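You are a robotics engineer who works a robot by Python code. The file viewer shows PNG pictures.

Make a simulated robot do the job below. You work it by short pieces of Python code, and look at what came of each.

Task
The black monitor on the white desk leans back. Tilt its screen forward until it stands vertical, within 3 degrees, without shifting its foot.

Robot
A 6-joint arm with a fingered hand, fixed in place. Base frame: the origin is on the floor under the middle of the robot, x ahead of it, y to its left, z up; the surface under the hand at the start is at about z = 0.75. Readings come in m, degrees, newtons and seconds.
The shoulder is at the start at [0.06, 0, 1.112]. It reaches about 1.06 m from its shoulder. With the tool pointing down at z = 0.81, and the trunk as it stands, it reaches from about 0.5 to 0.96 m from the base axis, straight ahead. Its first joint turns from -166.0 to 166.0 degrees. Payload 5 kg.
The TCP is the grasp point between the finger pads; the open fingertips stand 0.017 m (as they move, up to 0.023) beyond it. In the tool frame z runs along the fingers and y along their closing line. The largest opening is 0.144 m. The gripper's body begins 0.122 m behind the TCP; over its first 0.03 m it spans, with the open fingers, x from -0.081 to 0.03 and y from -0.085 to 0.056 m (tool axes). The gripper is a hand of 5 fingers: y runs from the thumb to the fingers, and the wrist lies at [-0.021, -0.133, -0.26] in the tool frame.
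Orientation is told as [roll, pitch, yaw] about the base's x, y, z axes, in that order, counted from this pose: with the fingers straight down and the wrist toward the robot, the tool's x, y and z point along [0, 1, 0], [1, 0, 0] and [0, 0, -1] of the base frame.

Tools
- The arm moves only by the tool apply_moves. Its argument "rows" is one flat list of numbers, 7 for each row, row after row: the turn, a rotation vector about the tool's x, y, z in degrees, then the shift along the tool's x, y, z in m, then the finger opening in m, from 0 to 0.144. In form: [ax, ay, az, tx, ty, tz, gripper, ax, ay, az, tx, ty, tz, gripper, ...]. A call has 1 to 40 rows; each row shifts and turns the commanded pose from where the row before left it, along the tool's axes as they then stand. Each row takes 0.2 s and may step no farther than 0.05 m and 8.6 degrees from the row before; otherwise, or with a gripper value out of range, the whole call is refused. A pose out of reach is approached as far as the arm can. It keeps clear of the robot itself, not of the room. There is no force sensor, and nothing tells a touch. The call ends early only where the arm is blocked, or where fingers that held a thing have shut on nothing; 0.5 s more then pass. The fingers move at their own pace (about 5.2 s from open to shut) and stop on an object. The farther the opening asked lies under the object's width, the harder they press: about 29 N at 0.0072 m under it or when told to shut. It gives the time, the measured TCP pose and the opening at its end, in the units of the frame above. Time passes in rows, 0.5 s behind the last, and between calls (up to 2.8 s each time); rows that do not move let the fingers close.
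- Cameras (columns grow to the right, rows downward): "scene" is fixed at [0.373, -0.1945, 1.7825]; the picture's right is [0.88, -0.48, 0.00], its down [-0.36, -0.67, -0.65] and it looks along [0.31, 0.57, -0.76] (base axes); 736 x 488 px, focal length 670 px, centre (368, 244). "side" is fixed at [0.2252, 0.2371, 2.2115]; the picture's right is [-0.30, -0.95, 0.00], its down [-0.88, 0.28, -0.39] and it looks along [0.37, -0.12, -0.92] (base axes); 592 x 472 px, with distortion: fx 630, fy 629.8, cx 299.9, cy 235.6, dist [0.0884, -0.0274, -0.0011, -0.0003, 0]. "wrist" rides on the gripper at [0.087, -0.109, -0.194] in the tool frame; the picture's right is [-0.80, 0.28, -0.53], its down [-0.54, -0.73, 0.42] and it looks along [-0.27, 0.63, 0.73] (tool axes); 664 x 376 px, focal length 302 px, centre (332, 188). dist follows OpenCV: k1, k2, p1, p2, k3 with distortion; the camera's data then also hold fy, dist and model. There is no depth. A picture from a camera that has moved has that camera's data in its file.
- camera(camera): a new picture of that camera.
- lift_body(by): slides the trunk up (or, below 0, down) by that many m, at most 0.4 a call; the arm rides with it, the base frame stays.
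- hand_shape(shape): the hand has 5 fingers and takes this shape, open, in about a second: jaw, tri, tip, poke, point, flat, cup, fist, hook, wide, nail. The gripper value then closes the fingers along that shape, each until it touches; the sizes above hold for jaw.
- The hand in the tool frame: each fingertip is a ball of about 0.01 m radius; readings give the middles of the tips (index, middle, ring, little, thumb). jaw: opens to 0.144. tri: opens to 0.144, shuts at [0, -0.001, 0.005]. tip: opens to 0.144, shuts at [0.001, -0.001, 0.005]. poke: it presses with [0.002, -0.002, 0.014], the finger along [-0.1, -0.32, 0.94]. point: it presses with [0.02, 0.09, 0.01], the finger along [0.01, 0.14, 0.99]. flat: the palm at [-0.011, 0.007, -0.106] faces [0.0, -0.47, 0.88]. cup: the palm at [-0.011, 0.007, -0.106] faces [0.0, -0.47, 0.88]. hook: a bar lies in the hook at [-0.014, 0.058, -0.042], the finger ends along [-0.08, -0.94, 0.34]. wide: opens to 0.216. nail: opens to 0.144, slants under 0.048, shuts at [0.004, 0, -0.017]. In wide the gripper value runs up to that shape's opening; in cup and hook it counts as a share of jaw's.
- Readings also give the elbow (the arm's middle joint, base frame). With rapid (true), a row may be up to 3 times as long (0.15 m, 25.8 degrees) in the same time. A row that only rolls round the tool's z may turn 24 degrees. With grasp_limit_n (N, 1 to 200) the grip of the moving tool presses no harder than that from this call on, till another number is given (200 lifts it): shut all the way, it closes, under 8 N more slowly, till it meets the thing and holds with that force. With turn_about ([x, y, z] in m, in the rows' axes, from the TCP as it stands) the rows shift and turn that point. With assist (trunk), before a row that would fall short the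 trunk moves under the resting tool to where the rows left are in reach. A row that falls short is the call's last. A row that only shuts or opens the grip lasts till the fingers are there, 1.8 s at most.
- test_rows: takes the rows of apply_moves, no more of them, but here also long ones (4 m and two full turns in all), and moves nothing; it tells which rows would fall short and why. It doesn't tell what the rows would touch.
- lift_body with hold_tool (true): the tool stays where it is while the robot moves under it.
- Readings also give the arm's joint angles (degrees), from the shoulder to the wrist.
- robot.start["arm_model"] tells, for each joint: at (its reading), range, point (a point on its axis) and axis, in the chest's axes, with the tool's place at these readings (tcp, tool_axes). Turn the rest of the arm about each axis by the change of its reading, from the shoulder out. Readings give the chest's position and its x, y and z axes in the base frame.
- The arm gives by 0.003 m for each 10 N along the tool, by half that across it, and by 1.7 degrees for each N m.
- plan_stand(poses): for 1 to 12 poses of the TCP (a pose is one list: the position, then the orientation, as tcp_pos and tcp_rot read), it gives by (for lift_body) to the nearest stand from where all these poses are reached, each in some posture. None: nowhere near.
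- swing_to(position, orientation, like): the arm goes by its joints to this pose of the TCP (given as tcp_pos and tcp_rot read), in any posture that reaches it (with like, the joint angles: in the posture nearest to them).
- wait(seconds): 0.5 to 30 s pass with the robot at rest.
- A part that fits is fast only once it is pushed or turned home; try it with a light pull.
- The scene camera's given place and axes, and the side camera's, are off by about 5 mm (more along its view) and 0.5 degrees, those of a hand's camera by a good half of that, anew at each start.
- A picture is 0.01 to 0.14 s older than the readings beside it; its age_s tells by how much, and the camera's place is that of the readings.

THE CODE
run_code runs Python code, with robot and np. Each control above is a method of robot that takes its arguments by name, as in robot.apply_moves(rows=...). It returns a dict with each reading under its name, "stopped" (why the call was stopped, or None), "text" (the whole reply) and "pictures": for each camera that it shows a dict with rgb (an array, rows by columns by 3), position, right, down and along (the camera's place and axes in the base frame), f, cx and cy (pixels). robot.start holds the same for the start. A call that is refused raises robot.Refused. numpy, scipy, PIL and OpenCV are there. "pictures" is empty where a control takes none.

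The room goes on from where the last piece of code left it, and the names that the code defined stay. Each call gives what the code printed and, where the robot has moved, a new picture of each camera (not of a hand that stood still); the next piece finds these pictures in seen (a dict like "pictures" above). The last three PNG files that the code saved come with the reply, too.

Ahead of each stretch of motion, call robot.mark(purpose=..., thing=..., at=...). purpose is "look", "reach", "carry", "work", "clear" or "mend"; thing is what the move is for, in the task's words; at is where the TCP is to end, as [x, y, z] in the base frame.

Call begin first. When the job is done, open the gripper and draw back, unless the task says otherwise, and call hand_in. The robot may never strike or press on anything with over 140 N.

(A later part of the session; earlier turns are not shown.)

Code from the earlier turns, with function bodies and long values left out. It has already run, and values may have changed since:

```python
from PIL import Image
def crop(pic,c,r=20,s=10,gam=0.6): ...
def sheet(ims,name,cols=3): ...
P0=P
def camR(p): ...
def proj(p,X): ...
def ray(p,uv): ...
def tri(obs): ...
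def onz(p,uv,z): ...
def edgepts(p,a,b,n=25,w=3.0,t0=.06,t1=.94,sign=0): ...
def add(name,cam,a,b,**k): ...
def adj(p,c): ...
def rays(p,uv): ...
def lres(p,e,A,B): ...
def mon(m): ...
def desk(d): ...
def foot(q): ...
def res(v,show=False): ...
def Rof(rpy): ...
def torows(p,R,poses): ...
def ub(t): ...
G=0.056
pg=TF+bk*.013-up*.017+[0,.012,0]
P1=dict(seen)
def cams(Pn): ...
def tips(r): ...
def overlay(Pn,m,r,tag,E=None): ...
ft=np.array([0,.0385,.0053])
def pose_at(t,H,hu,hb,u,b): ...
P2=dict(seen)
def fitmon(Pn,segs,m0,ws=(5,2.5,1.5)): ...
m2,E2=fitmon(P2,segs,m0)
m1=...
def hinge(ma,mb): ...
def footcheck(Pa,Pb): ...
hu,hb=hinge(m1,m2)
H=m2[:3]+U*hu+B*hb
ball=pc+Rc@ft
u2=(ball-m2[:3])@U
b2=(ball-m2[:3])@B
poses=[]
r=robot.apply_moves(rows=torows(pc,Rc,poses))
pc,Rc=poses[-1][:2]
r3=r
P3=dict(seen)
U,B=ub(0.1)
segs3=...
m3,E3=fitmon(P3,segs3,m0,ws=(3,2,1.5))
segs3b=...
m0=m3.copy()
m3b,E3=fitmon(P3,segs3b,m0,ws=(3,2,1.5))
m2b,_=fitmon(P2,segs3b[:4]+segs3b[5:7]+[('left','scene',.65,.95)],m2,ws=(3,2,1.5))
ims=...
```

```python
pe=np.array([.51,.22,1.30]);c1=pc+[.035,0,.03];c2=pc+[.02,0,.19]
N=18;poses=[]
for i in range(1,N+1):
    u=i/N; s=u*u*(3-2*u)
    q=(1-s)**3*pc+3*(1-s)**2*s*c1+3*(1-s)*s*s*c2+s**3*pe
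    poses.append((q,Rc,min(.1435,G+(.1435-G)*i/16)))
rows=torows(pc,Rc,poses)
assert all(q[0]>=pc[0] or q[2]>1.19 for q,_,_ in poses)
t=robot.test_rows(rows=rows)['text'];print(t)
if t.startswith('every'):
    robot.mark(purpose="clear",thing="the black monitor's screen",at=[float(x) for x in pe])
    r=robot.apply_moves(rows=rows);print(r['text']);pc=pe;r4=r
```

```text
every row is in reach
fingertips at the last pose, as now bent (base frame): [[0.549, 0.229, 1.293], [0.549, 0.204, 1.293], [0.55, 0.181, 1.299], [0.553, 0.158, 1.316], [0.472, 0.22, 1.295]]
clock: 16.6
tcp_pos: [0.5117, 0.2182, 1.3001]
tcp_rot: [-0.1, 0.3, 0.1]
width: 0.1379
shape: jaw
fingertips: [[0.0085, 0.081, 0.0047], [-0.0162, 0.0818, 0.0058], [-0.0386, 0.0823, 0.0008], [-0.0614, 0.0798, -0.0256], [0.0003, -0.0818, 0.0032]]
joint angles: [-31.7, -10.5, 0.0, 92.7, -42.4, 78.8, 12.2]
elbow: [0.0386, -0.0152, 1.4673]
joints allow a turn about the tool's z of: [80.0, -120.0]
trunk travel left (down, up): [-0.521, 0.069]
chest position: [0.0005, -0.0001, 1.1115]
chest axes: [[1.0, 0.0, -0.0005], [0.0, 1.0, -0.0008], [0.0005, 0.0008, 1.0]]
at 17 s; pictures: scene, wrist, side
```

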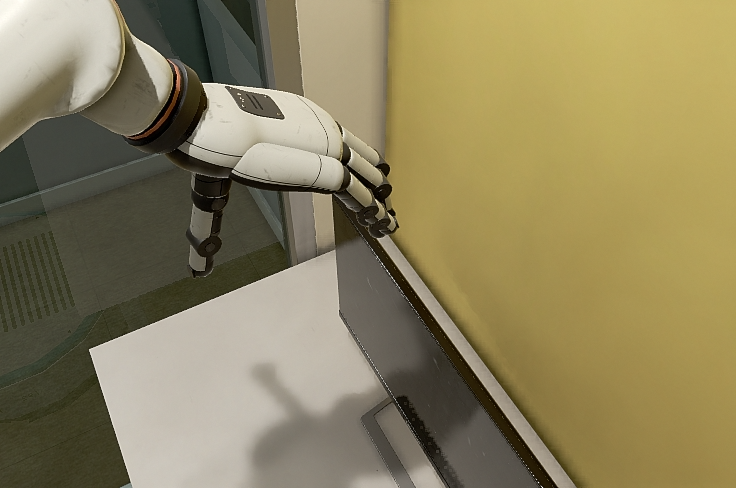

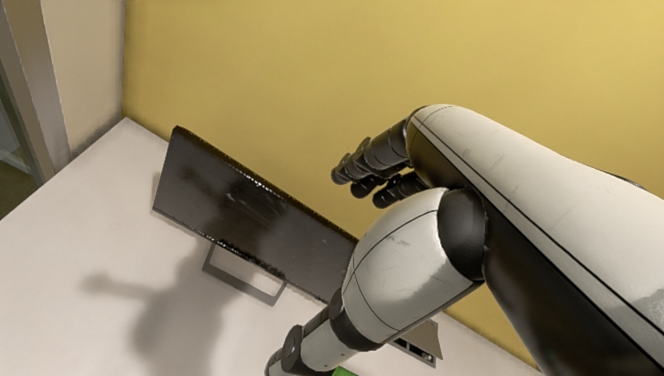

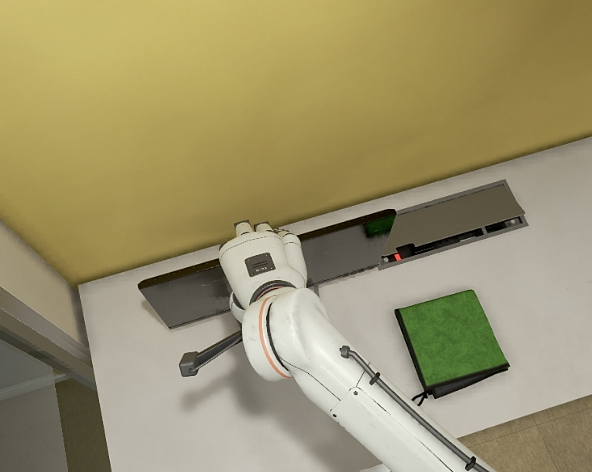

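```python
P4=dict(seen)
P5={c:robot.camera(camera=c)['pictures'][c] for c in('scene','side','wrist')}
segs4=[('bot','scene',.03,.6),('left','scene',.15,.95),('left','side',.1,.9),('right','side',.1,.7),('bot','side',.03,.22),('bot2','side',.75,.97),('left','wrist',.1,.95),('bot','wrist',.03,.7)]
for Pn in(P4,P5): m4,E4=fitmon(Pn,segs4,m3b,ws=(3,2,1.5))
footcheck(P0,P5) 
overlay(P5,m4,r4,'o4',E4)
ims=[]
for c,cen in[('scene',(378,415)),('scene',(400,455))]:
    a,b=P0[c],P5[c]
    df=dict(rgb=np.clip(128+2*(a['rgb'].astype(int)-b['rgb']),0,255).astype(np.uint8))
    ims+=[crop(a,cen,30,6,.8),crop(b,cen,30,6,.8),crop(df,cen,30,6,1)]
sheet(ims,'f.png');Image.open('scene_o4.png').save('final.png')
```

```text
[ 0.6487  0.1585  1.1153  0.1393 -0.5507  0.4981  0.296   0.0116] rms 0.24201616961801156
[ 0.6487  0.1585  1.1157  0.1297 -0.5279  0.4981  0.296   0.0116] rms 0.23918443370858228
scene [ 0.5 -0. ]
scene [0.1 0.1]
side [ 1.   -1.45]
side [-1.55 -1.05]
at 17 s; pictures: wrist_o4.png, f.png, final.png
```

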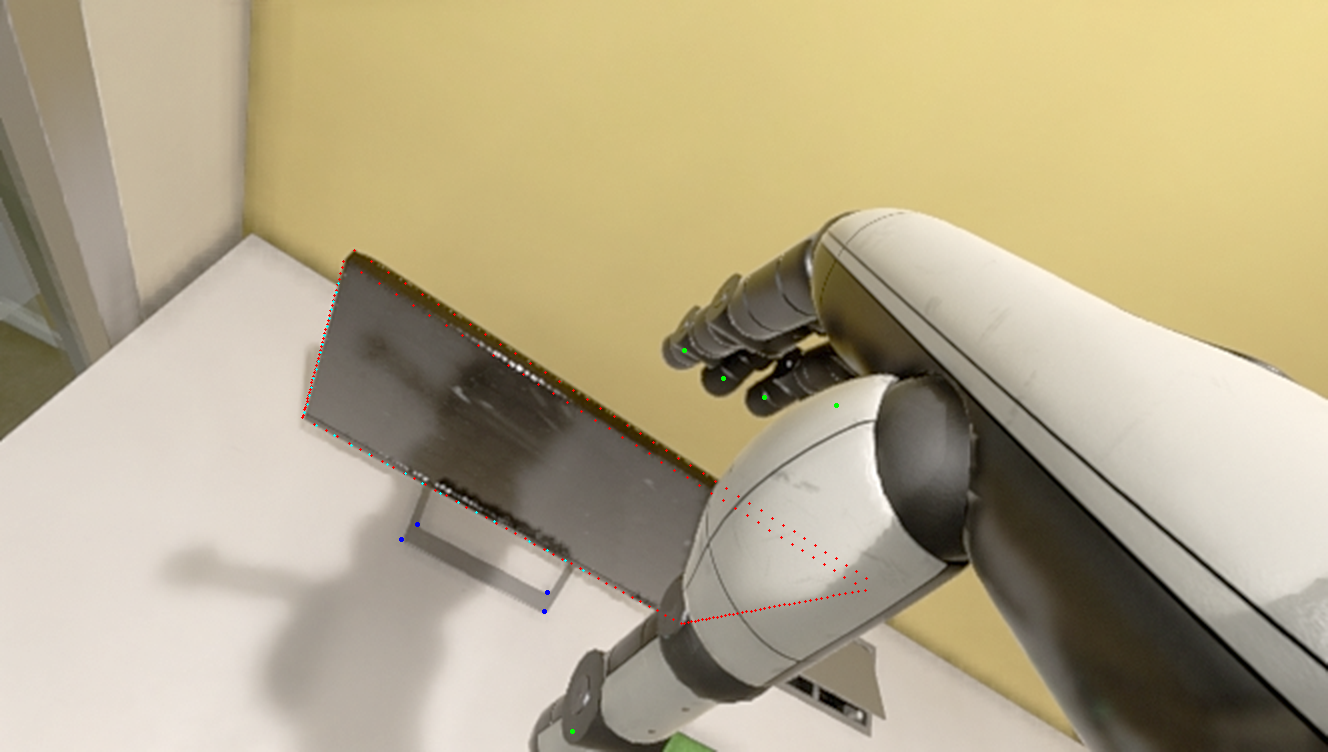

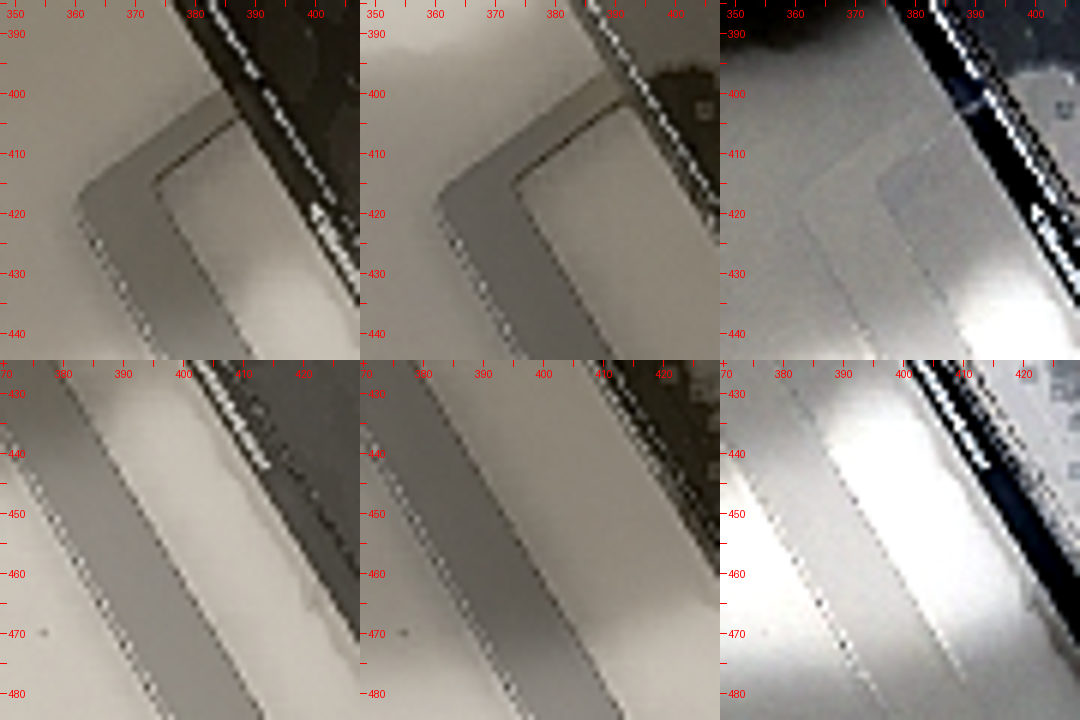

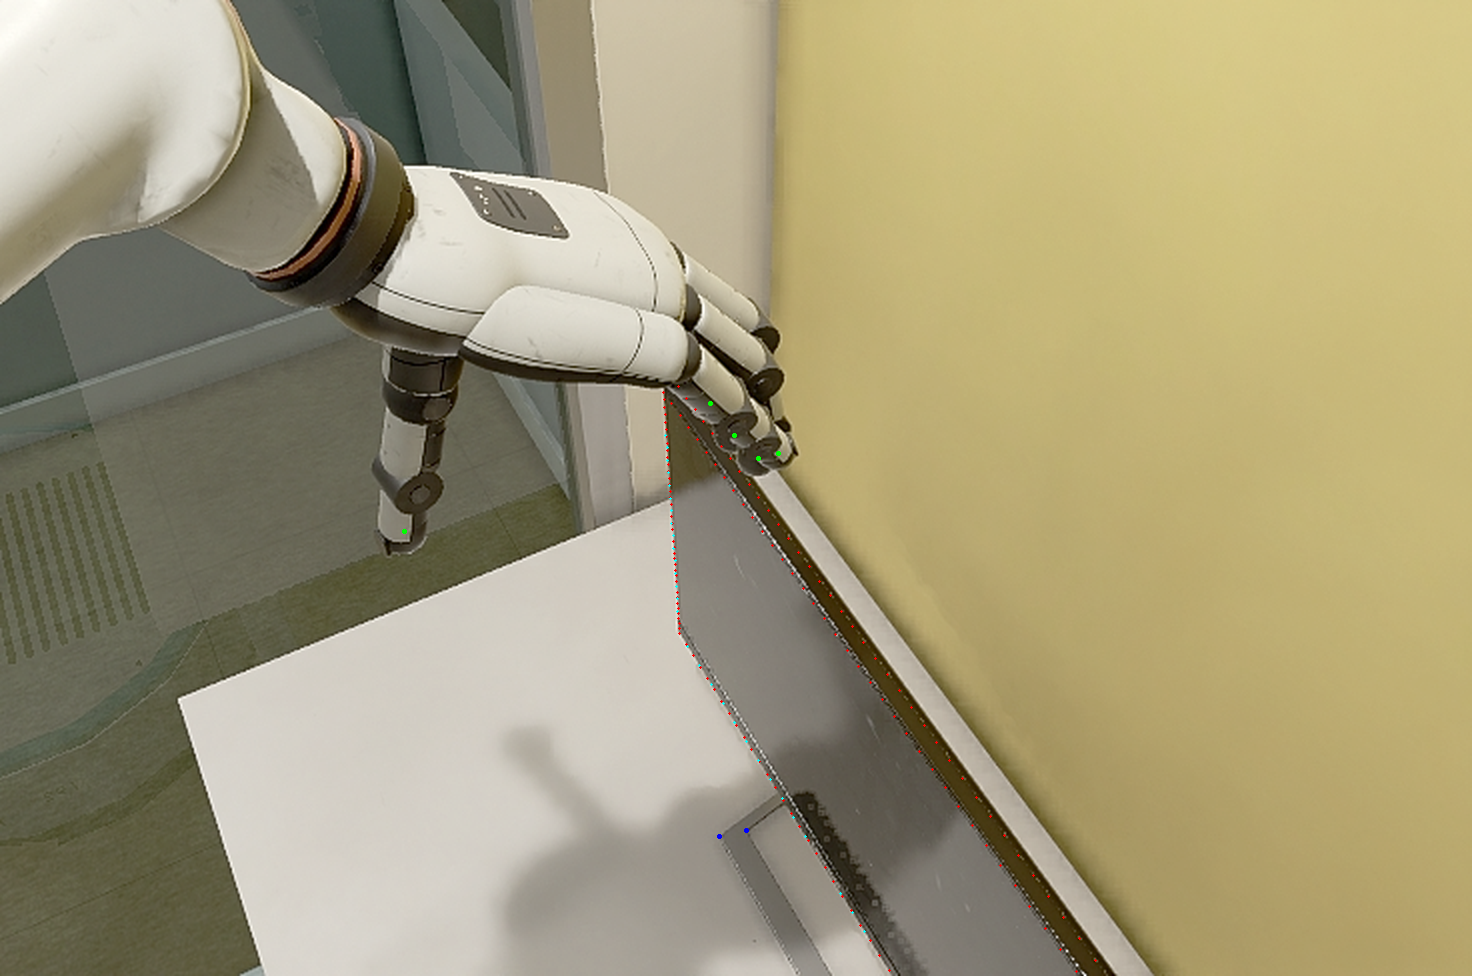

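Request:
hand_in()

```text
Handed in.
```

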